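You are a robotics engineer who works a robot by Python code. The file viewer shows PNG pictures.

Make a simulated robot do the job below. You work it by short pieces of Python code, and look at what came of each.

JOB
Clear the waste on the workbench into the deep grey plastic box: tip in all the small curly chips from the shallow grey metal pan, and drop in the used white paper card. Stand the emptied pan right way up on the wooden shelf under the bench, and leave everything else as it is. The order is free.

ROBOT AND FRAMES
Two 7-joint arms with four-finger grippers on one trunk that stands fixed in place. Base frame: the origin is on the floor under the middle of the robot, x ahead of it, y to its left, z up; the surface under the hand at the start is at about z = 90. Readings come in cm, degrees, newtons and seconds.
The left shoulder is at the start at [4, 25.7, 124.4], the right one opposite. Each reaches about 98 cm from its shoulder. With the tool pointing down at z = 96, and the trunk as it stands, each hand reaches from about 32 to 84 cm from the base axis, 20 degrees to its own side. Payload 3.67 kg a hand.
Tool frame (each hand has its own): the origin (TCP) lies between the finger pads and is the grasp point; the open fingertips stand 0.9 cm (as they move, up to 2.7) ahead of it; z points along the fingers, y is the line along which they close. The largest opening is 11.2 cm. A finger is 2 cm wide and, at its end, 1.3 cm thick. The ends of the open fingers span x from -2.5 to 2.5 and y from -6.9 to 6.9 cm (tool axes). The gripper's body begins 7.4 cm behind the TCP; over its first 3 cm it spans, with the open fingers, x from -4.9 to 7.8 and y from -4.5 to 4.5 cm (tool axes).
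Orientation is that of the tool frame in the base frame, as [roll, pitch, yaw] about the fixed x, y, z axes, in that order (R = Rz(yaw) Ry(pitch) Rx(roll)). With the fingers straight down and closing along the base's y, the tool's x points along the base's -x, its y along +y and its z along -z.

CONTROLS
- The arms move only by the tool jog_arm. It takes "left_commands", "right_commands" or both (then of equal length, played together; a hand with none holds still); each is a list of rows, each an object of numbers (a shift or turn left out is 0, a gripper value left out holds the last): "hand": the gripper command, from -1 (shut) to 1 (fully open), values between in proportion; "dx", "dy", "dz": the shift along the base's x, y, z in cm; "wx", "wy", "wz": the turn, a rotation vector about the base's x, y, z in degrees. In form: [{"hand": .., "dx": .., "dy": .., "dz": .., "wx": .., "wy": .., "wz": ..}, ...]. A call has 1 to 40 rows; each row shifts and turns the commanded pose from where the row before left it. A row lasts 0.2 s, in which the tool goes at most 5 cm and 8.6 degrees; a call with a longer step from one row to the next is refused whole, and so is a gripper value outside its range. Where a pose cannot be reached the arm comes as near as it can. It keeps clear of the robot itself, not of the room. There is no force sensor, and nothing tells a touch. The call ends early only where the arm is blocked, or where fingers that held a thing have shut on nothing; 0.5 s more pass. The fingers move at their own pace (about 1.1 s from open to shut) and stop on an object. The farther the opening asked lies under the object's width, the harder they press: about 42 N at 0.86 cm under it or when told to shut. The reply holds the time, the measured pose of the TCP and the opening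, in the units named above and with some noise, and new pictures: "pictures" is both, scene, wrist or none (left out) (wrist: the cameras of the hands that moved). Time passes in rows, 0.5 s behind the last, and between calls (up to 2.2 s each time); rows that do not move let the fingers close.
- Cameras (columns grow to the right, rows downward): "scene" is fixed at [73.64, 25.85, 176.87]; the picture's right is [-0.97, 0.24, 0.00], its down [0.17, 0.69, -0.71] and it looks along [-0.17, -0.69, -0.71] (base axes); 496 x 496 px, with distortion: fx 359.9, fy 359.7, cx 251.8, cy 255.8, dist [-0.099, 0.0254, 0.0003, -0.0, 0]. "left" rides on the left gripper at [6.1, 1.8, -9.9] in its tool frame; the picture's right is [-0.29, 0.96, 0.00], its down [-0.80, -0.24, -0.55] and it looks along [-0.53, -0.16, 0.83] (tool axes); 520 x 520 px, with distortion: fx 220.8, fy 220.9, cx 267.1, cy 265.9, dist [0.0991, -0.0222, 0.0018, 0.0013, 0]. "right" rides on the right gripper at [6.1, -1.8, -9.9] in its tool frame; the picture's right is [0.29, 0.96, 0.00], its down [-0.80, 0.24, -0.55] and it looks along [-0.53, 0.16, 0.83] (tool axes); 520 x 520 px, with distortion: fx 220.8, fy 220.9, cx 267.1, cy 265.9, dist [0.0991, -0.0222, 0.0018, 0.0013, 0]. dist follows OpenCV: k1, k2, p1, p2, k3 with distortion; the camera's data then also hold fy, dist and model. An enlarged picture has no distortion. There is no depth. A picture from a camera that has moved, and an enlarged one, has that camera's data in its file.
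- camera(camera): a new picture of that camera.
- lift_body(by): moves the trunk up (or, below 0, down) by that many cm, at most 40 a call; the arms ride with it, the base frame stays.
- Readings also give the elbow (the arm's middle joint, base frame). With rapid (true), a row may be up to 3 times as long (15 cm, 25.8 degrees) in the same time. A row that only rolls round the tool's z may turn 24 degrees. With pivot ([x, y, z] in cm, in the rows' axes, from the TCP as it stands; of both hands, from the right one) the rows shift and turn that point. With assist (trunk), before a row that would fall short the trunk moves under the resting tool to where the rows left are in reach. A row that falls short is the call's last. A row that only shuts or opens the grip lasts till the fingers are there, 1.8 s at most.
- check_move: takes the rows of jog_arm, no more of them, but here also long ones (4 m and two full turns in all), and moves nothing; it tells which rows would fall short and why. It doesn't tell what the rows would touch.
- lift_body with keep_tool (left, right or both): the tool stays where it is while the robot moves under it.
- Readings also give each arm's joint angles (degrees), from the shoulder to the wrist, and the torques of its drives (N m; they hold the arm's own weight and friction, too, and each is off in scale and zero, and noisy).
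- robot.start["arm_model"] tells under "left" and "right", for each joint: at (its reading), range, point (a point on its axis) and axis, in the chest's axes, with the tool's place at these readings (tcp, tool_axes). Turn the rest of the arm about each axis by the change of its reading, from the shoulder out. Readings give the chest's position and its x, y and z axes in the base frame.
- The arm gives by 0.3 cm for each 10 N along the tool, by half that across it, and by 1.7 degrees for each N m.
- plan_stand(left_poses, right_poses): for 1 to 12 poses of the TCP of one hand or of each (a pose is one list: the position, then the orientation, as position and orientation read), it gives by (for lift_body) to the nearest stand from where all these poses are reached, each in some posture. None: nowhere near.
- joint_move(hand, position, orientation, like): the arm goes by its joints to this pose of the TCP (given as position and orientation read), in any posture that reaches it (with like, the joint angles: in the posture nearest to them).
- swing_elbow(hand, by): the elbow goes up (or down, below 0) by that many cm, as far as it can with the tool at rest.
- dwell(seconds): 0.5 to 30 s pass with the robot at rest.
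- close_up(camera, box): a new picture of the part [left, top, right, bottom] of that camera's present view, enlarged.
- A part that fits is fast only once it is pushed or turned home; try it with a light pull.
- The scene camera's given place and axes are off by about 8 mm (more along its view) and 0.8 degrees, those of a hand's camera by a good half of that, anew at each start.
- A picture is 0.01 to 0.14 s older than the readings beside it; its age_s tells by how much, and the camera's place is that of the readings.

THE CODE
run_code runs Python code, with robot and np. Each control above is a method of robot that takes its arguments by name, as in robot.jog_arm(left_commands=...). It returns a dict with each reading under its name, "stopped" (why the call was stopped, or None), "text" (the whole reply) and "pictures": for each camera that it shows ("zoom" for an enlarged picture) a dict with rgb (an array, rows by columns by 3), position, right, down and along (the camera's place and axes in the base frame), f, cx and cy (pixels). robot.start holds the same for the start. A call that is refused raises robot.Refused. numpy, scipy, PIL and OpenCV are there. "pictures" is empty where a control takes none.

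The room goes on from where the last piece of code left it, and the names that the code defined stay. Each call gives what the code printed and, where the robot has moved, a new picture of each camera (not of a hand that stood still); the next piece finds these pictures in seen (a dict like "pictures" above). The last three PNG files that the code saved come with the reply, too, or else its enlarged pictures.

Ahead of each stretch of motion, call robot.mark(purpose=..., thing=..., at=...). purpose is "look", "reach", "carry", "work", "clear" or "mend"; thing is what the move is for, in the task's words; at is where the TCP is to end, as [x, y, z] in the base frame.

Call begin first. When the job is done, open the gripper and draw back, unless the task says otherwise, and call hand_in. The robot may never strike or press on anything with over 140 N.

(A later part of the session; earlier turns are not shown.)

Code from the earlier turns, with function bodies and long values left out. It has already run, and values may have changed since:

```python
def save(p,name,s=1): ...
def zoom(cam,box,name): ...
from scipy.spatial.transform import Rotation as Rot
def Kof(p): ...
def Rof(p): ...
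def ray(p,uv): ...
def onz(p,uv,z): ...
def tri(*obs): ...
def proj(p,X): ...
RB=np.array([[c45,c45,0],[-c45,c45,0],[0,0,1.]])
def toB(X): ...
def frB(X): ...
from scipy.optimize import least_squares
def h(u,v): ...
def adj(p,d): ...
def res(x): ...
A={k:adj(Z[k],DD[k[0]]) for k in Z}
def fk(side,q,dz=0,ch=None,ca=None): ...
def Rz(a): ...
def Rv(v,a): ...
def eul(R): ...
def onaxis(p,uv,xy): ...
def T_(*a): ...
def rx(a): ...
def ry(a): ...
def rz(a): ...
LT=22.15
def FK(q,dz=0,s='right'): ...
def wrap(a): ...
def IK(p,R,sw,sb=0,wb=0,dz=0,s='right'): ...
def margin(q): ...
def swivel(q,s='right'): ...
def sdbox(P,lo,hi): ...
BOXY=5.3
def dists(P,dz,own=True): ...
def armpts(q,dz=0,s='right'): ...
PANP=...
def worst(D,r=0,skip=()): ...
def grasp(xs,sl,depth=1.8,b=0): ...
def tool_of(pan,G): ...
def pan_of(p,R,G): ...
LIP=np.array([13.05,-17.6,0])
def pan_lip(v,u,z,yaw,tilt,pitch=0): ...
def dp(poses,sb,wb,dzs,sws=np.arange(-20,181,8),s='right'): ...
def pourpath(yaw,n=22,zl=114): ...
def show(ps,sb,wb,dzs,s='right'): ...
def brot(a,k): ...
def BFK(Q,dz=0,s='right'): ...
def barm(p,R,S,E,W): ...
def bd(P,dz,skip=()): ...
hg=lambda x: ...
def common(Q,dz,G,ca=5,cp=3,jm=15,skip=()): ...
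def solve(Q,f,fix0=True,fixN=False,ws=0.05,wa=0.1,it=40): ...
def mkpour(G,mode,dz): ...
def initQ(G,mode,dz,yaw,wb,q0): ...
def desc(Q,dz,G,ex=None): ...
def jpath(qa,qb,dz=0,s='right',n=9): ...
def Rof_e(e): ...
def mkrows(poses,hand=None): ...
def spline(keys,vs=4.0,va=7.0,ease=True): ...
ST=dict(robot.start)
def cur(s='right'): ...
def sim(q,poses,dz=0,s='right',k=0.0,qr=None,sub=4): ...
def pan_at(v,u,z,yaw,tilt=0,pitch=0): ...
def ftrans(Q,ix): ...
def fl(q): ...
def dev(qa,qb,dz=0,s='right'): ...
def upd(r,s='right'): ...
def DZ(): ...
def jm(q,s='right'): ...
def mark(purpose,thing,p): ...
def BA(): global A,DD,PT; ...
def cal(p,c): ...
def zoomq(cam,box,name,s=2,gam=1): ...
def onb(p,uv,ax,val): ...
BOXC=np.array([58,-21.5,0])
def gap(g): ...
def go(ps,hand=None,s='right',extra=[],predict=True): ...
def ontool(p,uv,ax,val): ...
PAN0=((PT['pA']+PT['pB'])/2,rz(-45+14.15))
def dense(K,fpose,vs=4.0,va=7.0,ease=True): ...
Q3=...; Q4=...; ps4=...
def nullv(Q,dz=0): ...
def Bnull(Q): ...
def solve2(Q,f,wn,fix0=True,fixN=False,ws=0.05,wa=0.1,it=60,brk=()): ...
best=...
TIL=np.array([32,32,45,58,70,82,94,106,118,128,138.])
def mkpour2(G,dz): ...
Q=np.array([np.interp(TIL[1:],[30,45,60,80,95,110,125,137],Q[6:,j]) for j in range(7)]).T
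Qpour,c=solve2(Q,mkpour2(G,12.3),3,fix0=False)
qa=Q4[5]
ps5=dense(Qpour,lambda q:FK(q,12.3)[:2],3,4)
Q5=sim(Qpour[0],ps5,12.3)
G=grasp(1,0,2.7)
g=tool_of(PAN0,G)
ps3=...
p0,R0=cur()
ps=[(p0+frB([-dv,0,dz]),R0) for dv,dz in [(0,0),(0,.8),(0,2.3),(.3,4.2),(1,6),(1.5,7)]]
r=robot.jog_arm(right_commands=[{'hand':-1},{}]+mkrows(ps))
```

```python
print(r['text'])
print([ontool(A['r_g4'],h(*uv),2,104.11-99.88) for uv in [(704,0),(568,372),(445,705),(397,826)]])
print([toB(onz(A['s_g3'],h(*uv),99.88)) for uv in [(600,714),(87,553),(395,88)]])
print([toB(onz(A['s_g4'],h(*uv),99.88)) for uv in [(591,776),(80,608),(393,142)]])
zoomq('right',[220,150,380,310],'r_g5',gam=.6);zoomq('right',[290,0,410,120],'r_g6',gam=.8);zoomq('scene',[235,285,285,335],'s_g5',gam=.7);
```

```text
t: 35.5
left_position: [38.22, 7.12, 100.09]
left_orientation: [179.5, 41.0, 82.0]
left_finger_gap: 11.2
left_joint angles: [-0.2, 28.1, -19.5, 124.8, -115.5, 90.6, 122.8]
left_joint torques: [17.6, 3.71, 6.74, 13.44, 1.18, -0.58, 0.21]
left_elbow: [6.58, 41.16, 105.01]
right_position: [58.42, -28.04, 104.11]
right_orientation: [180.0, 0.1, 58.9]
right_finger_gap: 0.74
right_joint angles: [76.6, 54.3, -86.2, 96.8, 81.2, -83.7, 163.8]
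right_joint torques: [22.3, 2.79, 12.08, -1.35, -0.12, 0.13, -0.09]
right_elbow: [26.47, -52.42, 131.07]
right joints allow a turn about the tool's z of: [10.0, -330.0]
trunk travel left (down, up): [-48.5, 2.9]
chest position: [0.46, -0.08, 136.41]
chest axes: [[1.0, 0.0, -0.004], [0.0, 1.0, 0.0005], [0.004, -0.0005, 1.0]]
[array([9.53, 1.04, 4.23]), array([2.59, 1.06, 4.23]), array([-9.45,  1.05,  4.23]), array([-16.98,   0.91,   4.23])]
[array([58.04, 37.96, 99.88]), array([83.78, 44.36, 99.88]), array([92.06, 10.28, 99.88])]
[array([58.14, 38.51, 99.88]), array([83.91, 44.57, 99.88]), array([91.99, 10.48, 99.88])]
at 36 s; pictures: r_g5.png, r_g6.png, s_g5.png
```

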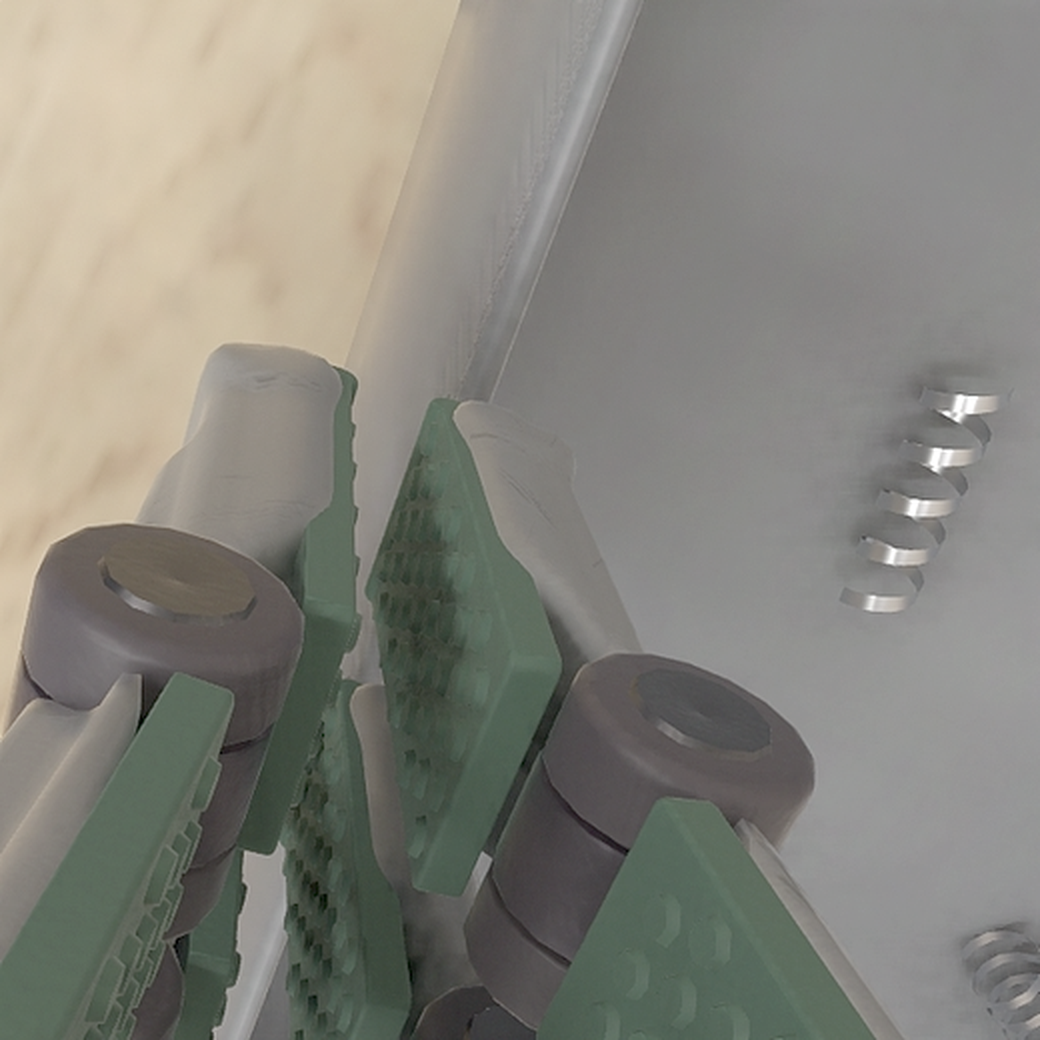

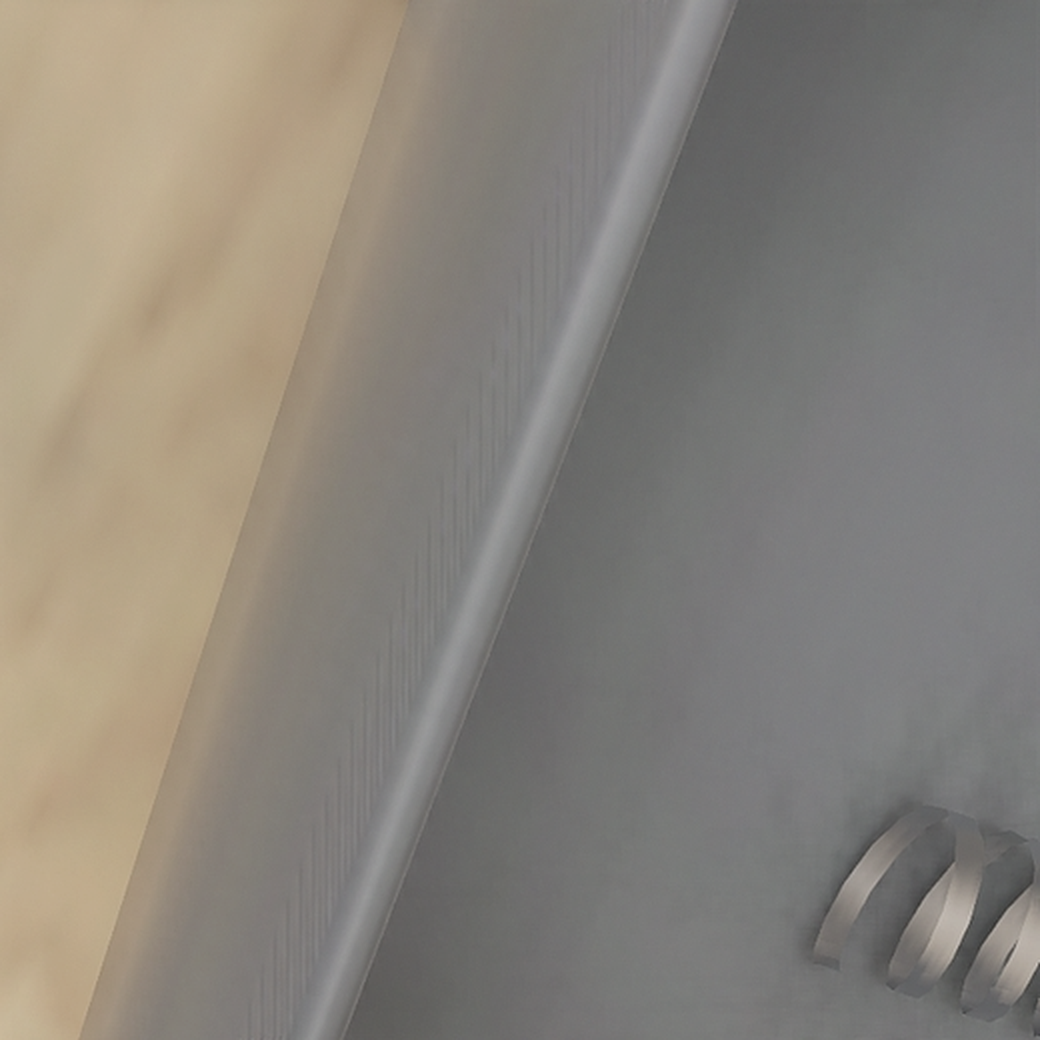

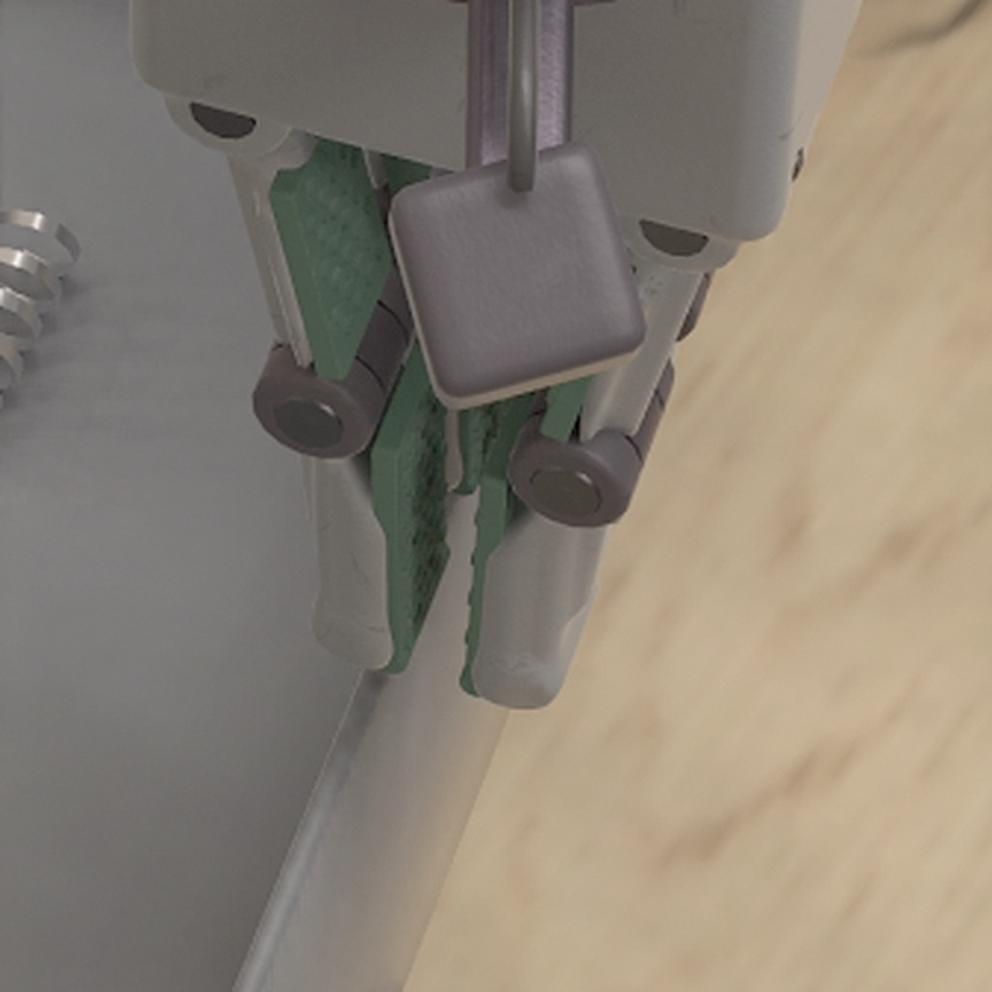

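```python
zr=104.11-99.88
rim=[ontool(A['r_g6'],h(*uv),2,zr) for uv in [(712,0),(322,1040)]];print(rim,[ontool(A['r_g6'],h(*uv),2,zr) for uv in [(686,0),(738,0)]])
print([ontool(A['r_g6'],h(*uv),2,zr+9.9) for uv in [(408,0),(80,1040)]])
tips=[ontool(A['r_g5'],h(*uv),0,2.5) for uv in [(356,373),(431,400)]];print(tips)
yc=np.mean([t[1] for t in tips]);yw=np.mean([t[1] for t in rim]);print(yc,yw)
p0,R0=cur();dy=yw-yc;assert .7<dy<1.3
d=R0[:,1]*dy;d[2]=0
ps=[(p0+d*a+[0,0,z],R0) for a,z in [(0,0),(.5,0),(1,-.3),(1,-1.2),(1,-4.2),(1,-7)]]
mark('mend','shallow grey metal pan',ps[-1][0])
r=go(ps,gap(3.5))
zoomq('right',[200,0,460,260],'r_g7',gam=.8);
```

```text
[array([11.4 ,  1.11,  4.23]), array([6.92, 1.09, 4.23])] [array([11.36,  0.99,  4.23]), array([11.43,  1.23,  4.23])]
[array([14.08,  0.97, 14.13]), array([ 6.49,  0.96, 14.13])]
[array([ 2.5 , -0.41,  2.74]), array([2.5 , 0.28, 2.59])]
-0.0649857117593956 1.1003490748474738
stopped: None | T [62.16 21.62 96.91] ori [-179.8, 0.1, 58.9] gap 3.48 q [ 71.7  51.7 -88.7  90.7  78.2 -77.1 161.3] sw 90 E [ 55.38 -16.91 129.19] dz 12.2 tq [23.07, 2.79, 11.87, -0.33, -0.1, 0.15, -0.05]
   predicted [ 72.  51. -89.  89.  78. -77. 161.] 90
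at 37 s; pictures: scene, right, r_g7.png
```

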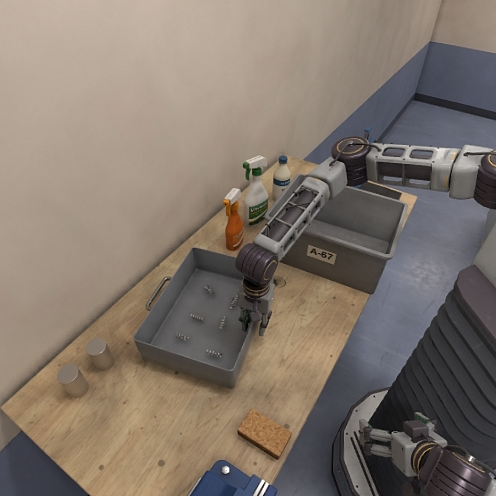

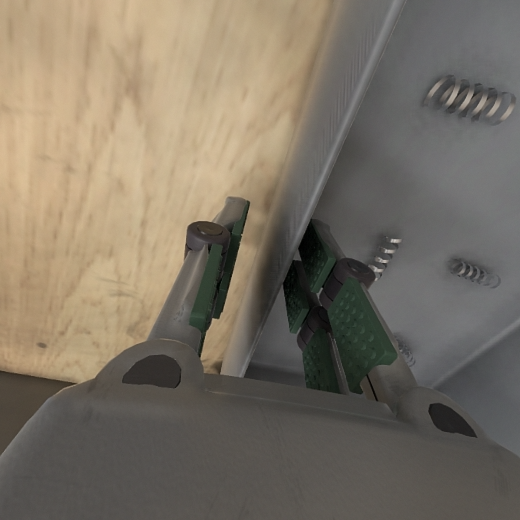

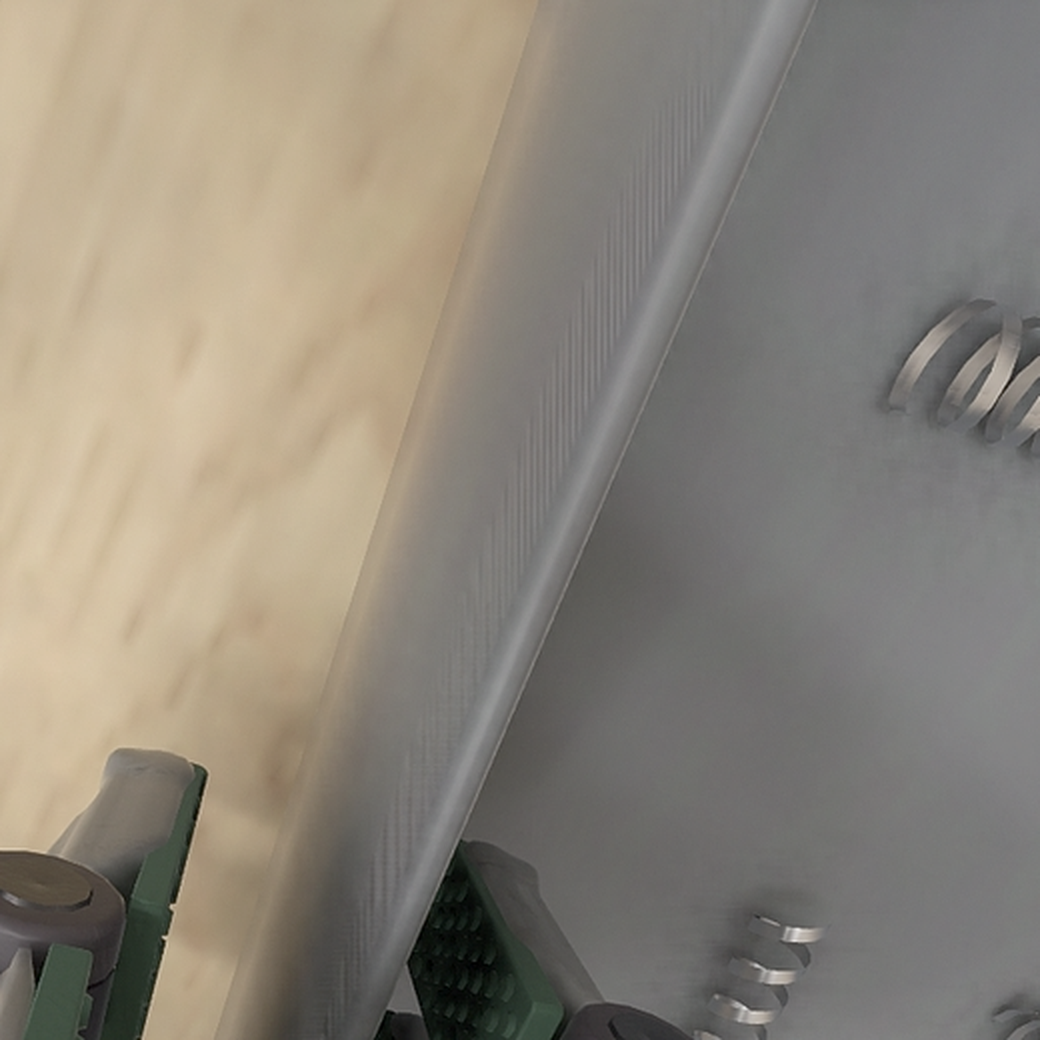

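```python
rim=[ontool(A['r_g7'],h(*uv),2,96.91-99.88) for uv in [(793,0),(357,1040)]];print(rim)
if abs(rim[1][1]+.06)<.15:
    r=robot.jog_arm(right_commands=[{'hand':-1}]);upd(r);print(r['t'])
    zoomq('right',[200,130,400,330],'r_g8',gam=.7);
```

```text
[array([ 9.05,  0.07, -2.97]), array([ 2.36,  0.02, -2.97])]
stopped: None | T [62.16 21.6  96.93] ori [-179.6, 0.1, 58.7] gap 0.35 q [ 71.6  51.6 -88.7  90.5  78.4 -77.1 161.4] sw 90 E [ 55.37 -17.11 129.15] dz 12.3 tq [23.39, 3.15, 12.1, -1.07, -0.23, 0.14, -0.3]
37.9
at 38 s; pictures: scene, right, r_g8.png
```

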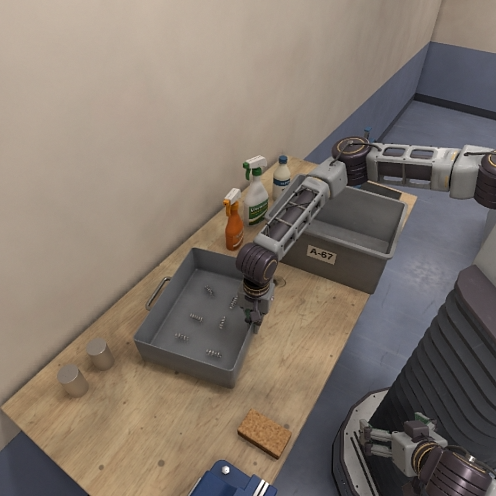

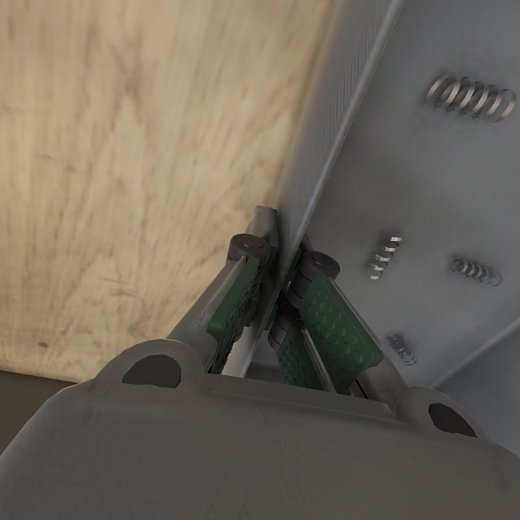

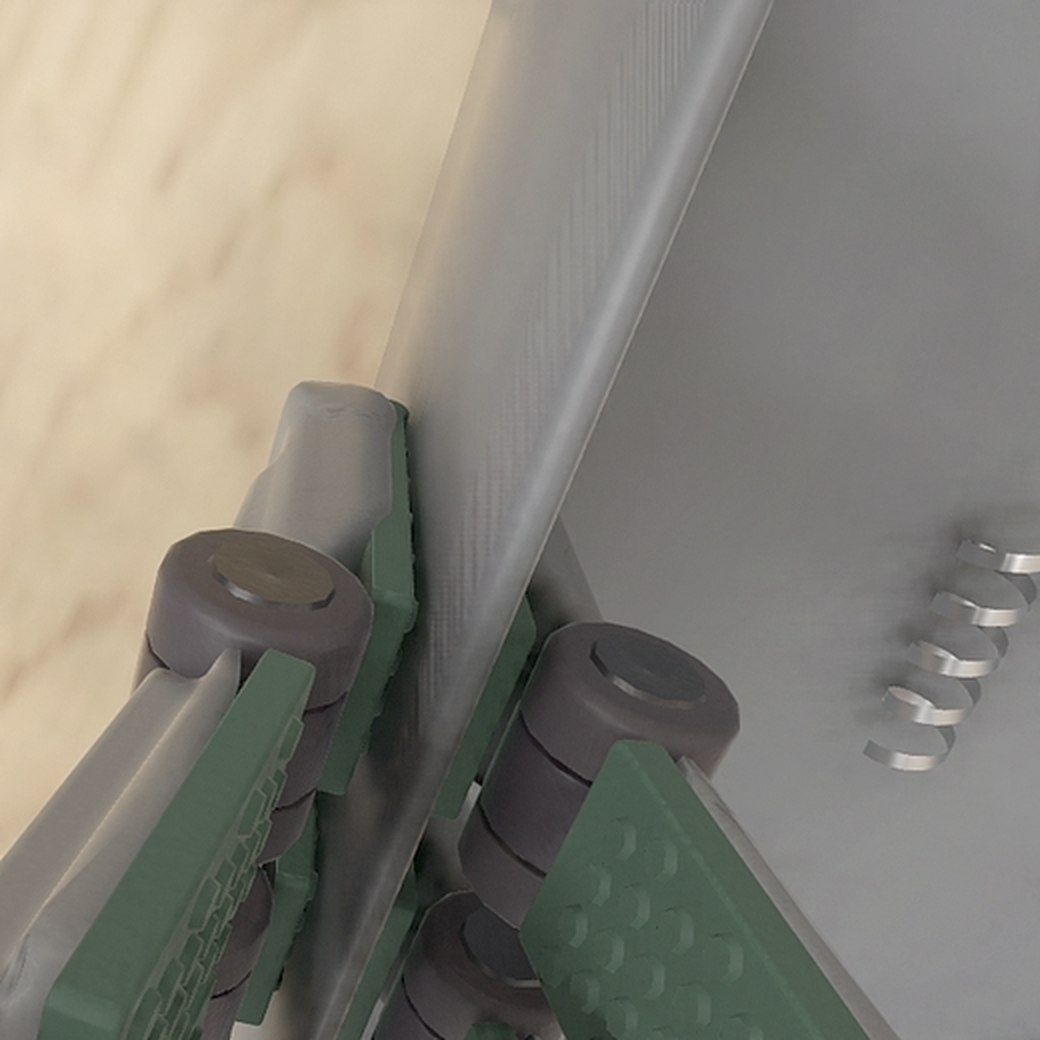

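```python
p0,R0=cur();GRIP0=(p0.copy(),R0.copy())
ps=[(p0+frB([-dv,0,dz]),rz(y)@R0) for dv,dz,y in [(0,0,0),(0,.6,0),(0,1.8,0),(.2,3.5,1),(.6,5.2,2),(1,6,3)]]
mark('carry','shallow grey metal pan',FK(Qpour[0],12.3)[0])
r=go(ps)
zoomq('right',[200,0,520,400],'r_g9',gam=.8);zoomq('scene',[120,220,310,410],'s_g9');
```

```text
stopped: None | T [ 61.12  21.67 102.69] ori [-179.5, -0.3, 62.2] gap 0.5 q [ 76.5  54.  -87.5  95.9  81.6 -82.2 159.9] sw 89 E [ 55.79 -18.13 131.14] dz 12.1 tq [30.91, 2.7, 17.8, -0.83, -1.52, 0.6, -0.01]
   predicted [ 76.  53. -87.  94.  81. -83. 160.] 89
at 40 s; pictures: scene, right, r_g9.png, s_g9.png
```

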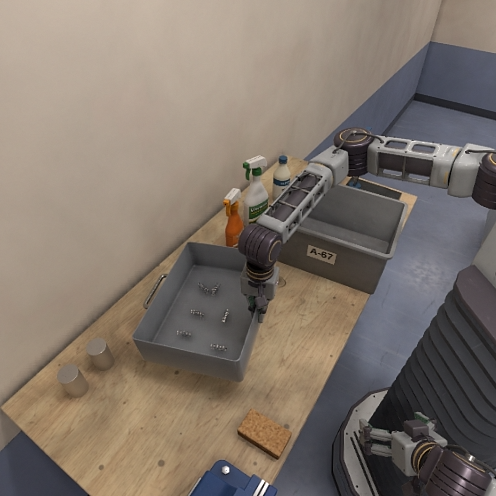

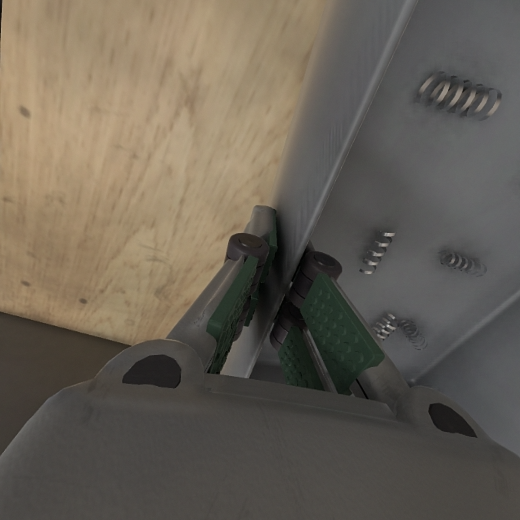

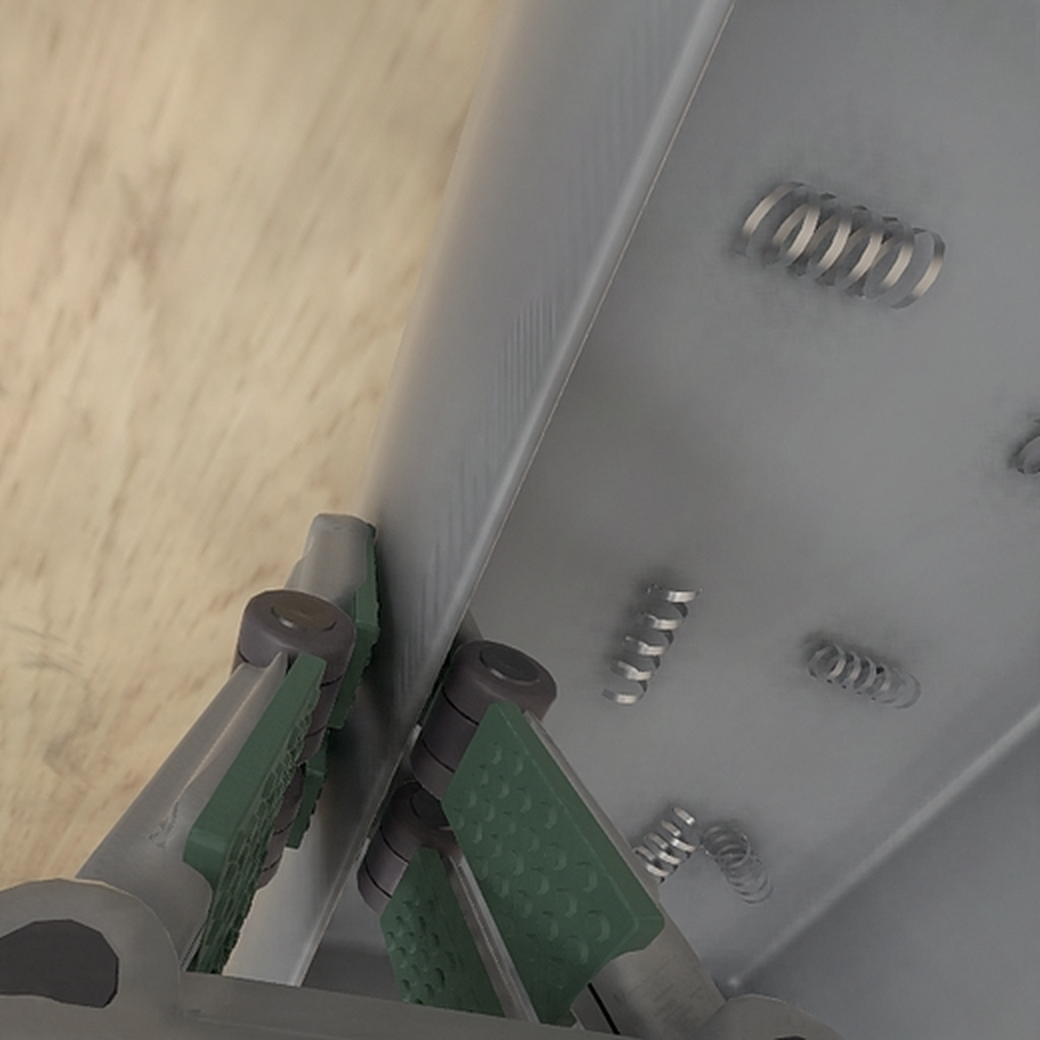

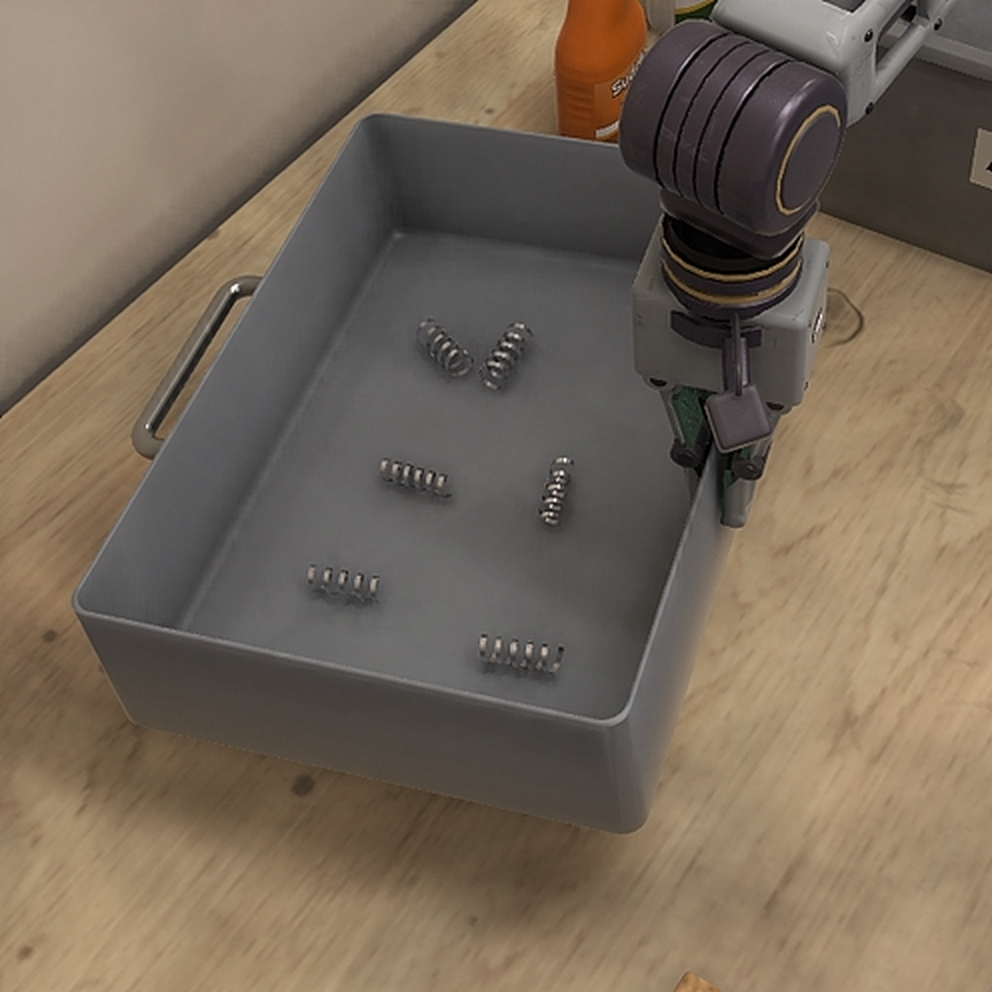

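```python
def fitpan(obs,lines=(),G0=None,prior=.3):
    p,R=cur();o0,R0=pan_of(p,R,G0 or grasp(1,0,2.95))
    def pose(x): Rn=R0@Rot.from_rotvec(np.radians(x[3:])).as_matrix();return p+Rn@R0.T@(o0-p)+R0@x[:3],Rn
    def res(x):
        o,Rp=pose(x);r=[]
        for k,uv,X in obs:
            c,v=ray(A[k],uv);w=o+Rp@np.array(X)-c;r+=list((w-v*(w@v))/.15)
        for k,uv,X,d in lines:
            c,v=ray(A[k],uv);n=np.cross(v,Rp@np.array(d,float));r.append((o+Rp@np.array(X)-c)@n/np.linalg.norm(n)/.05)
        return np.r_[r,x[:3]/prior]
    s=least_squares(res,np.zeros(6));o,Rp=pose(s.x);print('fit',round(s.cost,1),s.x,'c',toB(Rp[:,2]),'low',(o+PANP@Rp.T)[:,2].min().round(1))
    return Rp.T@(p-o),Rp.T@R
G=fitpan([('s_g9',h(626,722),(0,17.6,0)),('s_g9',h(76,607),(26.1,17.6,0)),('s_g9',h(365,115),(26.1,-17.6,0)),('s_g9',h(397,233),(25.7,-17.2,-9.4)),('r_g9',h(733,985),(25.7,-17.2,-9.4))],
 [('r_g9',h(722,0),(-.25,0,0),(0,1,0)),('r_g9',h(298,985),(-.25,0,0),(0,1,0)),('r_g9',h(500,0),(-.37,0,-9.9),(0,1,0)),('r_g9',h(362,505),(-.37,0,-9.9),(0,1,0))])
print(G)
```

```text
fit 11.9 [ 0.46 -0.44 -0.03  0.27  3.03  0.53] c [0.06 0.01 1.  ] low 93.7
(array([-0.46,  0.44, -2.95]), array([[ 0.01,  1.  ,  0.05],
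       [ 1.  , -0.01, -0.  ],
       [-0.  ,  0.05, -1.  ]]))
at 40 s; pictures: none, as the robot has not moved
```

```python
Gn=(G[0],grasp(1,0)[1])
def mkpour2(G,dz):
    ex=np.array([(1,-17.6,0),(25,-17.6,0.)])
    def f(Q,ix):
        r,o,Rp,p,R,E,W=common(Q,dz,G,ca=6,cp=6.5,jm=11);t=TIL[ix+1];tr=np.radians(t)
        gt=np.c_[0*tr-.03,-np.sin(tr),-np.cos(tr)];r.append((-Rp[:,2,:]-gt)*80)
        X=o[:,None]+np.einsum('nij,kj->nki',Rp,ex);B=(X@RB-BOXC)@rz(BOXY)
        w=np.where(t>=80,2,np.where(t>=65,.8,np.where(t>=40,.25,.1)))[:,None]
        r+=[hg(np.abs(B[...,0])-12.1)*w,hg(np.abs(B[...,1]-3.5)-2)*w,hg(X[:,:1,2]-112)*.3]
        return np.concatenate(r,1)
    return f
Qpour,c=solve2(Qpour,mkpour2(Gn,12.2),3,fix0=False);print(c);desc(Qpour,12.2,Gn,LIP)
p0,R0=cur()
psA=spline([(p0,R0),(frB([58,20.5,109]),rz(3)@R0),(frB([53,18.5,115]),rz(8)@R0)],2.6,4)
QA=sim(np.array(ST['right_joint angles']),psA,12.2);desc(QA[::2],12.2,G,LIP)
print(dev(QA[-1],Qpour[0],12.2));desc(np.linspace(QA[-1],Qpour[0],9),12.2,G,LIP)
```

```text
155.7411807160069
0 [ -35   65   68  134  122 -104  134] sw 60 E [ 40 -43 126] W [ 54 -14 149] T [ 48  -4 131] [ 69 -10 124] a [0.8 0.6 0. ] c [ 0.3 -0.4  0.8] (10.8, 'box') (6.3, 'box')
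1 [ -33   51   76  134  125 -104  141] sw 47 E [ 34 -43 120] W [ 54 -23 148] T [ 48  -8 133] [ 67 -17 122] a [0.9 0.4 0. ] c [ 0.3 -0.7  0.7] (6.0, 'box') (6.3, 'box')
2 [ -31   38   83  134  129 -104  142] sw 37 E [ 29 -42 114] W [ 52 -31 146] T [ 48 -13 134] [ 64 -21 121] a [1.  0.2 0. ] c [ 0.2 -0.8  0.5] (5.3, 'box') (6.3, 'box')
3 [ -28   29   83  135  139 -105  141] sw 32 E [ 26 -39 111] W [ 50 -34 142] T [ 44 -14 135] [ 60 -18 119] a [1.  0.3 0. ] c [ 0.3 -0.9  0.3] (6.6, 'box') (6.7, 'box')
4 [ -26   20   85  134  143 -104  139] sw 28 E [ 22 -36 108] W [ 48 -38 137] T [ 43 -16 134] [ 58 -18 117] a [1.  0.2 0. ] c [ 0.2 -1.   0.1] (6.8, 'box') (6.9, 'box')
5 [ -23   10   89  132  144 -102  137] sw 24 E [ 18 -31 105] W [ 46 -42 132] T [ 44 -20 134] [ 58 -20 116] a [1.  0.1 0. ] c [ 0.1 -1.  -0.1] (6.9, 'box') (7.0, 'box')
6 [-20   5  90 132 148 -97 137] sw 20 E [ 17 -28 104] W [ 44 -43 129] T [ 44 -21 135] [ 58 -19 118] a [1. 0. 0.] c [ 0.  -1.  -0.3] (5.8, 'chest') (8.6, 'box')
7 [-16   4  93 132 153 -90 140] sw 16 E [ 18 -26 103] W [ 43 -43 129] T [ 44 -24 139] [ 58 -18 122] a [ 1. -0.  0.] c [-0.  -0.9 -0.5] (5.4, 'chest') (13.1, 'green')
8 [-13   3  94 133 155 -82 141] sw 13 E [ 19 -25 103] W [ 43 -43 129] T [ 44 -25 143] [ 58 -18 127] a [ 1.  -0.1  0. ] c [-0.1 -0.8 -0.6] (5.2, 'chest') (15.4, 'green')
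9 [-10   3  95 134 158 -74 143] sw 9 E [ 20 -23 102] W [ 42 -43 129] T [ 44 -28 145] [ 59 -18 131] a [ 1.  -0.1  0. ] c [-0.1 -0.7 -0.7] (4.8, 'box') (18.5, 'green')
0 [ 76  54 -88  96  82 -82 160] sw 89 E [ 56 -18 131] W [ 61  21 126] T [ 61  21 103] [ 79   8 105] a [ 0.9  0.3 -0.1] c [0.1 0.  1. ] (10.9, 'top') (4.5, 'top')
1 [ 78  55 -86  99  83 -85 160] sw 88 E [ 56 -19 132] W [ 60  21 128] T [ 60  21 106] [ 78   9 108] a [ 0.9  0.3 -0.1] c [0.1 0.  1. ] (13.6, 'top') (7.2, 'top')
2 [ 81  58 -85 105  85 -89 161] sw 87 E [ 56 -20 134] W [ 57  20 133] T [ 57  20 110] [ 76   8 112] a [ 0.9  0.4 -0.1] c [0.1 0.  1. ] (17.2, 'chest') (9.1, 'orange')
3 [ 84  60 -83 112  88 -92 163] sw 86 E [ 56 -21 135] W [ 54  19 136] T [ 54  19 114] [ 74   8 116] a [ 0.9  0.4 -0.1] c [0.1 0.  1. ] (17.5, 'chest') (8.8, 'box')
(5.6, 0.0)
0 [ 84  60 -83 114  89 -93 163] sw 86 E [ 56 -21 135] W [ 53  18 137] T [ 53  19 115] [ 73   8 117] a [ 0.9  0.4 -0.1] c [0.1 0.  1. ] (17.5, 'chest') (8.7, 'box')
1 [ 69  61 -64 116  93 -95 159] sw 77 E [ 55 -23 131] W [ 53  17 139] T [ 50  19 117] [ 70  10 115] a [ 0.9  0.5 -0.1] c [ 0.2 -0.1  1. ] (15.3, 'box') (6.7, 'vise')
2 [ 54  61 -45 119  97 -96 156] sw 70 E [ 54 -25 127] W [ 54  14 140] T [ 48  18 119] [ 69  10 114] a [ 0.8  0.6 -0.2] c [ 0.3 -0.2  0.9] (11.8, 'box') (9.5, 'vise')
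3 [ 40  62 -26 121 101 -97 152] sw 64 E [ 52 -27 125] W [ 56   9 141] T [ 48  15 121] [ 68   9 113] a [ 0.8  0.6 -0.2] c [ 0.4 -0.3  0.9] (9.0, 'box') (10.6, 'box')
4 [ 25  62  -7 124 105 -99 149] sw 59 E [ 50 -30 123] W [ 57   4 142] T [ 48  12 123] [ 68   6 114] a [ 0.8  0.6 -0.2] c [ 0.5 -0.3  0.8] (7.1, 'box') (8.7, 'box')
5 [  10   63   12  126  109 -100  145] sw 57 E [ 47 -34 122] W [ 58  -1 143] T [ 49   8 125] [ 68   3 115] a [ 0.8  0.6 -0.2] c [ 0.5 -0.4  0.8] (6.3, 'box') (5.6, 'box')
6 [  -5   63   30  129  113 -101  141] sw 56 E [ 45 -37 122] W [ 58  -6 144] T [ 49   4 127] [ 69  -1 117] a [ 0.8  0.6 -0.1] c [ 0.4 -0.4  0.8] (6.5, 'box') (2.4, 'box')
7 [ -20   64   49  131  117 -103  138] sw 57 E [ 42 -40 123] W [ 57 -11 147] T [ 49  -1 129] [ 69  -6 120] a [ 0.8  0.6 -0.1] c [ 0.4 -0.4  0.8] (8.0, 'box') (3.4, 'box')
8 [ -35   65   68  134  122 -104  134] sw 60 E [ 40 -43 126] W [ 54 -14 149] T [ 48  -4 131] [ 69  -9 123] a [ 0.8  0.6 -0. ] c [ 0.3 -0.4  0.8] (10.8, 'box') (6.1, 'box')
at 40 s; pictures: none, as the robot has not moved
```

```python
f0=mkpour2(Gn,12.2)
def f1(Q,ix):
    p,R,S,E,W=BFK(Q,12.2);return np.c_[f0(Q,ix),hg(138-p[:,2])*(ix==0)*2,hg(Q[:,6]-152)*.5]
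Qpour,c=solve2(Qpour,f1,3,fix0=False);print(c);desc(Qpour,12.2,Gn,LIP)
psA=spline([(p0,R0),(frB([58,20.5,110]),rz(4)@R0),(frB([53,15,121]),rz(10)@R0)],2.6,4)
QA=sim(np.array(ST['right_joint angles']),psA,12.2);desc(QA[::2],12.2,G,LIP)
print(dev(QA[-1],Qpour[0],12.2));desc(np.linspace(QA[-1],Qpour[0],9),12.2,G,LIP)
print(robot.check_move(right_commands=mkrows(psA))['text'])
```

```text
175.96926359596986
0 [ -33   70   78  132  125 -104  151] sw 56 E [ 42 -43 128] W [ 52 -16 156] T [ 48  -4 137] [ 67 -15 131] a [0.9 0.4 0. ] c [ 0.2 -0.5  0.8] (12.9, 'gauge3') (10.6, 'orange')
1 [ -33   51   78  134  125 -104  143] sw 46 E [ 34 -43 120] W [ 53 -24 149] T [ 48  -9 133] [ 66 -18 123] a [0.9 0.3 0. ] c [ 0.2 -0.7  0.7] (6.1, 'box') (6.5, 'orange')
2 [ -31   38   83  134  129 -104  142] sw 37 E [ 29 -41 114] W [ 52 -31 146] T [ 48 -13 134] [ 64 -21 121] a [1.  0.2 0. ] c [ 0.2 -0.8  0.5] (5.3, 'box') (6.2, 'box')
3 [ -28   29   83  135  138 -105  141] sw 32 E [ 26 -39 111] W [ 50 -34 142] T [ 44 -14 135] [ 60 -18 119] a [1.  0.3 0. ] c [ 0.3 -0.9  0.3] (6.5, 'box') (6.6, 'box')
4 [ -26   19   85  134  143 -104  139] sw 28 E [ 22 -36 108] W [ 48 -38 137] T [ 43 -16 134] [ 58 -18 117] a [1.  0.2 0. ] c [ 0.2 -1.   0.1] (6.8, 'box') (6.8, 'box')
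5 [ -23   10   89  132  144 -102  137] sw 24 E [ 18 -31 105] W [ 46 -42 132] T [ 44 -20 134] [ 58 -20 116] a [1.  0.1 0. ] c [ 0.1 -1.  -0.1] (6.9, 'box') (7.0, 'box')
6 [-20   5  90 132 148 -97 137] sw 20 E [ 17 -28 104] W [ 44 -43 129] T [ 44 -21 135] [ 58 -19 118] a [1. 0. 0.] c [ 0.  -1.  -0.3] (5.8, 'chest') (8.6, 'box')
7 [-16   4  93 132 153 -90 140] sw 16 E [ 18 -26 103] W [ 43 -43 129] T [ 44 -24 139] [ 58 -18 122] a [ 1. -0.  0.] c [-0.  -0.9 -0.5] (5.4, 'chest') (13.1, 'green')
8 [-13   3  94 133 155 -82 141] sw 13 E [ 19 -25 103] W [ 43 -43 129] T [ 44 -25 143] [ 58 -18 127] a [ 1.  -0.1  0. ] c [-0.1 -0.8 -0.6] (5.2, 'chest') (15.4, 'green')
9 [-10   3  95 134 158 -74 143] sw 9 E [ 20 -23 102] W [ 42 -43 129] T [ 44 -28 145] [ 59 -18 131] a [ 1.  -0.1  0. ] c [-0.1 -0.7 -0.7] (4.8, 'box') (18.5, 'green')
0 [ 76  54 -88  96  82 -82 160] sw 89 E [ 56 -18 131] W [ 61  21 126] T [ 61  21 103] [ 79   8 105] a [ 0.9  0.3 -0.1] c [0.1 0.  1. ] (10.9, 'top') (4.5, 'top')
1 [ 78  55 -87  98  83 -85 160] sw 88 E [ 56 -18 132] W [ 60  21 128] T [ 60  21 106] [ 79   9 108] a [ 0.9  0.3 -0.1] c [0.1 0.  1. ] (13.4, 'top') (7.0, 'top')
2 [ 81  57 -85 103  85 -89 160] sw 87 E [ 56 -20 133] W [ 58  20 132] T [ 58  20 110] [ 77   9 112] a [ 0.9  0.4 -0.1] c [0.1 0.  1. ] (17.1, 'chest') (9.0, 'orange')
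3 [ 84  60 -83 109  88 -93 160] sw 86 E [ 56 -21 135] W [ 56  19 136] T [ 56  19 114] [ 76   8 116] a [ 0.9  0.4 -0.1] c [0.1 0.  1. ] (17.5, 'chest') (8.4, 'box')
4 [ 87  63 -81 114  92 -96 160] sw 86 E [ 55 -23 136] W [ 55  17 140] T [ 54  17 118] [ 75   7 120] a [ 0.9  0.4 -0.1] c [0.1 0.  1. ] (17.9, 'chest') (7.2, 'box')
5 [ 89  65 -79 117  95 -99 160] sw 85 E [ 55 -25 137] W [ 53  15 143] T [ 53  15 121] [ 73   5 123] a [ 0.9  0.5 -0.1] c [0.1 0.  1. ] (18.2, 'chest') (7.4, 'box')
(4.3, 0.0)
0 [ 89  65 -79 117  95 -99 160] sw 85 E [ 55 -25 137] W [ 53  15 143] T [ 53  15 121] [ 73   5 123] a [ 0.9  0.5 -0.1] c [0.1 0.  1. ] (18.2, 'chest') (7.4, 'box')
1 [ 73  66 -59 119  98 -99 159] sw 77 E [ 55 -25 133] W [ 53  13 145] T [ 50  15 123] [ 71   6 121] a [ 0.9  0.5 -0.1] c [ 0.2 -0.1  1. ] (17.7, 'box') (8.5, 'box')
2 [  58   66  -40  121  102 -100  158] sw 70 E [ 54 -27 130] W [ 54  10 146] T [ 49  14 125] [ 70   6 121] a [ 0.8  0.5 -0.1] c [ 0.3 -0.2  0.9] (14.6, 'box') (8.9, 'box')
3 [  43   67  -20  123  106 -101  157] sw 64 E [ 52 -29 128] W [ 56   6 148] T [ 49  12 127] [ 69   4 121] a [ 0.8  0.5 -0.2] c [ 0.3 -0.3  0.9] (12.2, 'box') (8.4, 'box')
4 [  28   68   -1  125  110 -102  156] sw 60 E [ 50 -32 126] W [ 57   1 149] T [ 49   9 130] [ 69   1 121] a [ 0.8  0.5 -0.1] c [ 0.4 -0.4  0.9] (10.5, 'box') (7.6, 'box')
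5 [  12   68   19  126  114 -102  155] sw 57 E [ 48 -35 125] W [ 57  -4 150] T [ 50   6 131] [ 69  -3 122] a [ 0.9  0.5 -0.1] c [ 0.4 -0.4  0.8] (9.7, 'box') (7.3, 'box')
6 [  -3   69   38  128  118 -103  154] sw 55 E [ 46 -38 126] W [ 56  -9 152] T [ 50   2 133] [ 69  -7 124] a [ 0.9  0.5 -0.1] c [ 0.3 -0.5  0.8] (9.9, 'box') (6.2, 'orange')
7 [ -18   69   58  130  121 -104  152] sw 55 E [ 44 -40 127] W [ 55 -13 154] T [ 49  -2 135] [ 68 -11 127] a [ 0.9  0.4 -0.1] c [ 0.3 -0.5  0.8] (11.2, 'box') (6.9, 'orange')
8 [ -33   70   78  132  125 -104  151] sw 56 E [ 42 -43 128] W [ 52 -16 156] T [ 48  -4 137] [ 67 -14 130] a [ 0.9  0.4 -0. ] c [ 0.2 -0.5  0.8] (12.9, 'gauge3') (9.9, 'orange')
every row is in reach
at 40 s; pictures: scene
```

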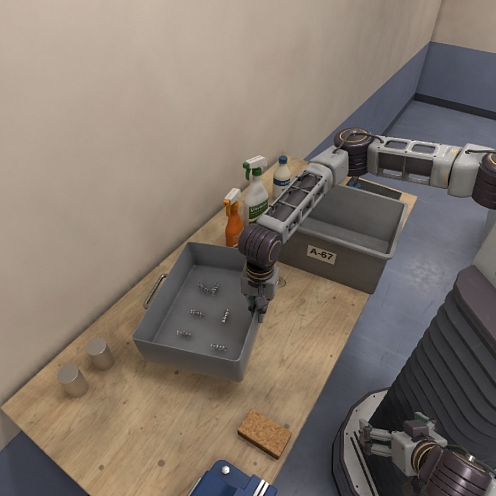

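```python
def retime(ps,vs,va,ramp=3):
    """resample a dense pose list with soft start and stop"""
    from scipy.spatial.transform import Slerp
    P=np.array([p[0] for p in ps]);Rs=Rot.from_matrix([p[1] for p in ps])
    s=np.r_[0,np.cumsum(np.hypot(np.linalg.norm(np.diff(P,axis=0),axis=1)/vs,np.degrees((Rs[1:]*Rs[:-1].inv()).magnitude())/va)+1e-9)]
    n=int(np.ceil(s[-1]+ramp));i=np.arange(n);w=np.minimum(1,np.minimum(i+.7,n-i-.3)/(ramp+.4));t=np.clip(np.r_[0,np.cumsum(w)]/w.sum()*s[-1],0,s[-1])
    return list(zip(np.array([np.interp(t,s,P[:,k]) for k in range(3)]).T,Slerp(s,Rs)(t).as_matrix()))
psA=retime(spline([(p0,R0),(frB([58,20.5,110]),rz(4)@R0),(frB([53,15,121]),rz(10)@R0)],.5,1),3,5)
mark('carry','shallow grey metal pan',FK(Qpour[0],12.2)[0])
r=go(psA)
if r['stopped'] is None and .2<ST['right_finger_gap']<.7:
    try: r=jm(Qpour[0]);print(r['t'])
    except robot.Refused as e: print('refused',e)
zoomq('scene',[170,90,400,320],'s_p1');
```

```text
stopped: None | T [ 53.29  15.05 121.39] ori [180.0, 0.5, 71.8] gap 0.51 q [  88.6   65.4  -78.1  118.4   94.2 -100.   161.4] sw 85 E [ 54.88 -24.52 136.74] dz 12.1 tq [24.39, 0.9, 17.19, -3.53, -1.46, 0.55, -0.18]
   predicted [ 89.  65. -79. 117.  95. -99. 160.] 85
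refused it found no way there; nothing moved
at 43 s; pictures: scene, right, s_p1.png
```

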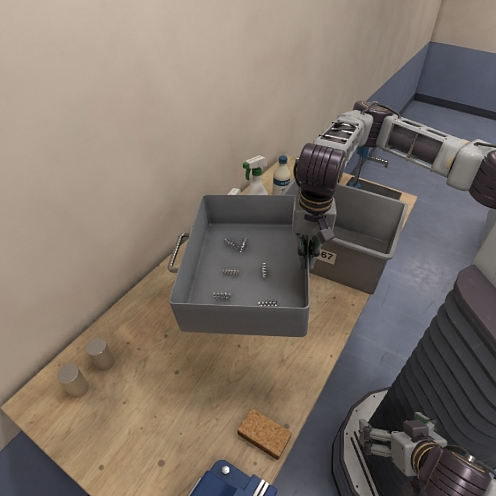

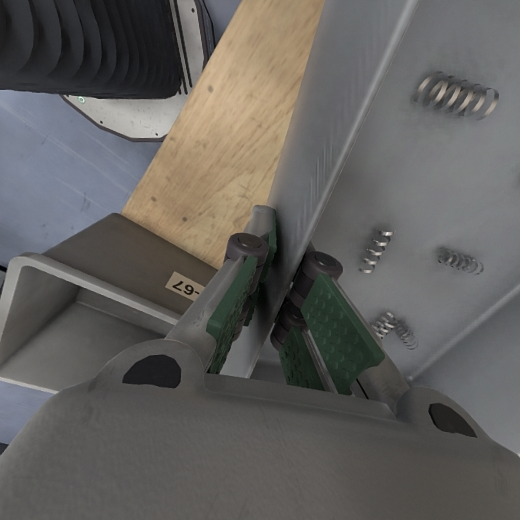

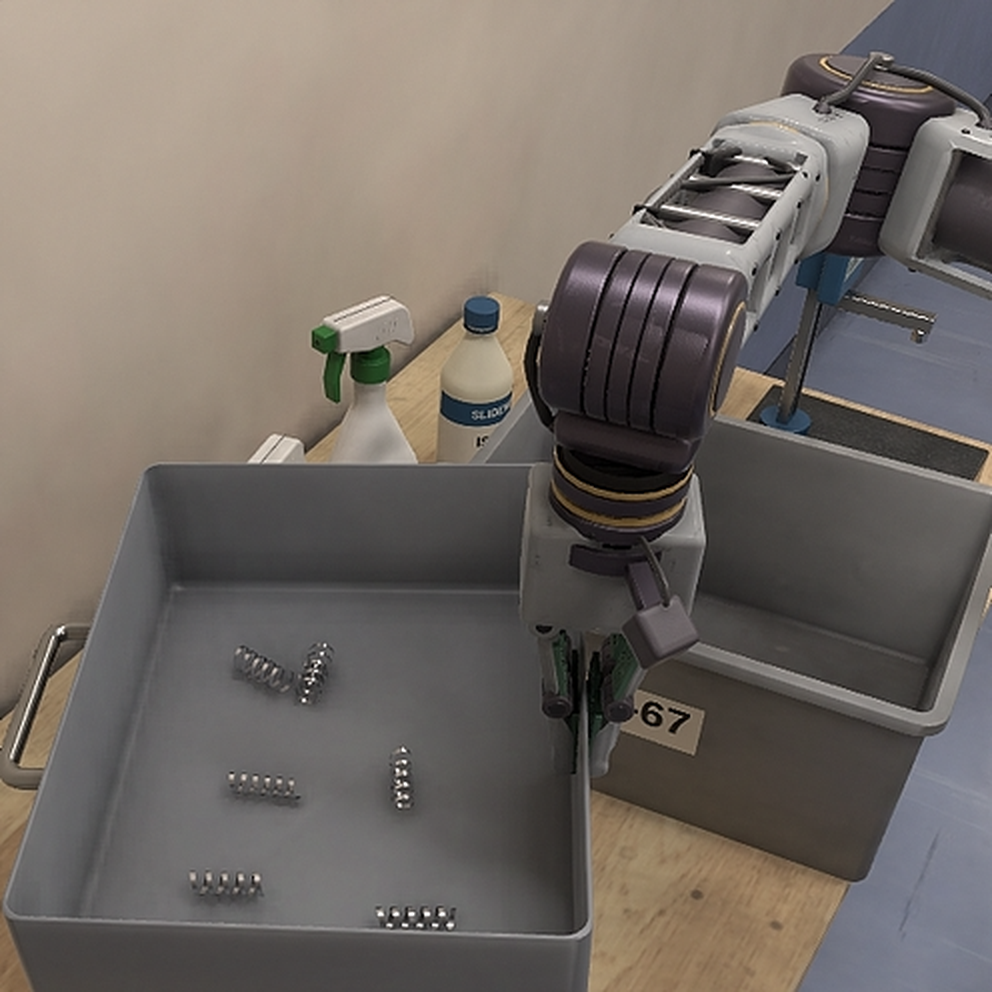

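```python
qn=np.array(ST['right_joint angles']);dz=12.15
pS=FK(qn,dz)[:2];pE=FK(Qpour[0],dz)[:2]
print(robot.plan_stand(right_poses=[list(map(float,FK(q,dz)[0]))+list(map(float,eul(FK(q,dz)[1]))) for q in Qpour])['text'])
def wpose(a,b,t,bulge=0):
    Wa=a[0]-a[1][:,2]*LT;Wb=b[0]-b[1][:,2]*LT;R=Rot.from_rotvec(Rot.from_matrix(b[1]@a[1].T).as_rotvec()*t).as_matrix()@a[1]
    return Wa+(Wb-Wa)*t+frB([bulge*4*t*(1-t),0,0])+R[:,2]*LT,R
def swing(q,by,dz):
    p,R,S,E0,W,_=FK(q,dz);sw=swivel(q)
    for k in range(400):
        sw+=.25*np.sign(by);c=[IK(p,R,sw,sb,0,dz) for sb in(0,1)];q2=min(c,key=lambda x:np.abs(x-q).max())
        if margin(q2)<1: break
        q=q2
        if abs(FK(q,dz)[3][2]-E0[2])>=abs(by): break
    return q
for ta in [0,.2,.35,.45]:
    Qa=sim(qn,[wpose(pS,pE,t,4) for t in np.linspace(0,ta,15)],dz)
    for by in [-8,-12,-15]:
        qs=swing(Qa[-1],by,dz);Qb=sim(qs,[wpose(pS,pE,t,4) for t in np.linspace(ta,1,60)],dz)
        print(ta,by,Qa[-1][:3].round(),qs.round(),'->',[tuple(q[:2].round().astype(int)) for q in Qb[9::10]])
```

```text
by: 0.0
0 -8 [ 89.  65. -78.] [  61.   59.  -47.  118.   85. -113.  161.] -> [(59, 66), (56, 76), (54, 88), (56, 102), (63, 113), (72, 122)]
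0 -12 [ 89.  65. -78.] [  60.   58.  -45.  118.   84. -114.  161.] -> [(57, 65), (53, 75), (51, 88), (53, 102), (61, 114), (70, 123)]
0 -15 [ 89.  65. -78.] [  60.   58.  -45.  118.   84. -114.  161.] -> [(57, 65), (53, 75), (51, 88), (53, 102), (61, 114), (70, 123)]
0.2 -8 [ 89.  75. -75.] [  53.   66.  -34.  121.   90. -110.  157.] -> [(50, 73), (45, 84), (45, 98), (52, 109), (60, 118), (68, 125)]
0.2 -12 [ 89.  75. -75.] [  47.   62.  -27.  121.   87. -114.  157.] -> [(43, 68), (34, 77), (13, 76), (9, 68), (6, 64), (-1, 63)]
0.2 -15 [ 89.  75. -75.] [  47.   62.  -27.  121.   87. -114.  157.] -> [(43, 68), (34, 77), (13, 76), (9, 68), (6, 64), (-1, 63)]
0.35 -8 [ 90.  82. -73.] [  43.   71.  -20.  123.   95. -107.  154.] -> [(37, 79), (32, 99), (42, 109), (50, 116), (58, 121), (65, 127)]
0.35 -12 [ 90.  82. -73.] [  37.   64.  -12.  123.   91. -114.  155.] -> [(31, 67), (22, 68), (17, 65), (10, 65), (4, 64), (-1, 63)]
0.35 -15 [ 90.  82. -73.] [  37.   64.  -12.  123.   91. -114.  155.] -> [(31, 67), (22, 68), (17, 65), (10, 65), (4, 64), (-1, 63)]
0.45 -8 [ 91.  87. -71.] [  33.   74.   -7.  124.   99. -106.  153.] -> [(21, 76), (14, 71), (12, 66), (9, 64), (4, 64), (-1, 63)]
0.45 -12 [ 91.  87. -71.] [  31.   66.   -2.  124.   95. -113.  154.] -> [(25, 66), (19, 65), (14, 65), (8, 64), (4, 64), (-1, 63)]
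0.45 -15 [ 91.  87. -71.] [  31.   65.   -2.  124.   94. -114.  154.] -> [(25, 65), (19, 65), (14, 65), (9, 64), (4, 64), (-1, 63)]
at 43 s; pictures: scene
```

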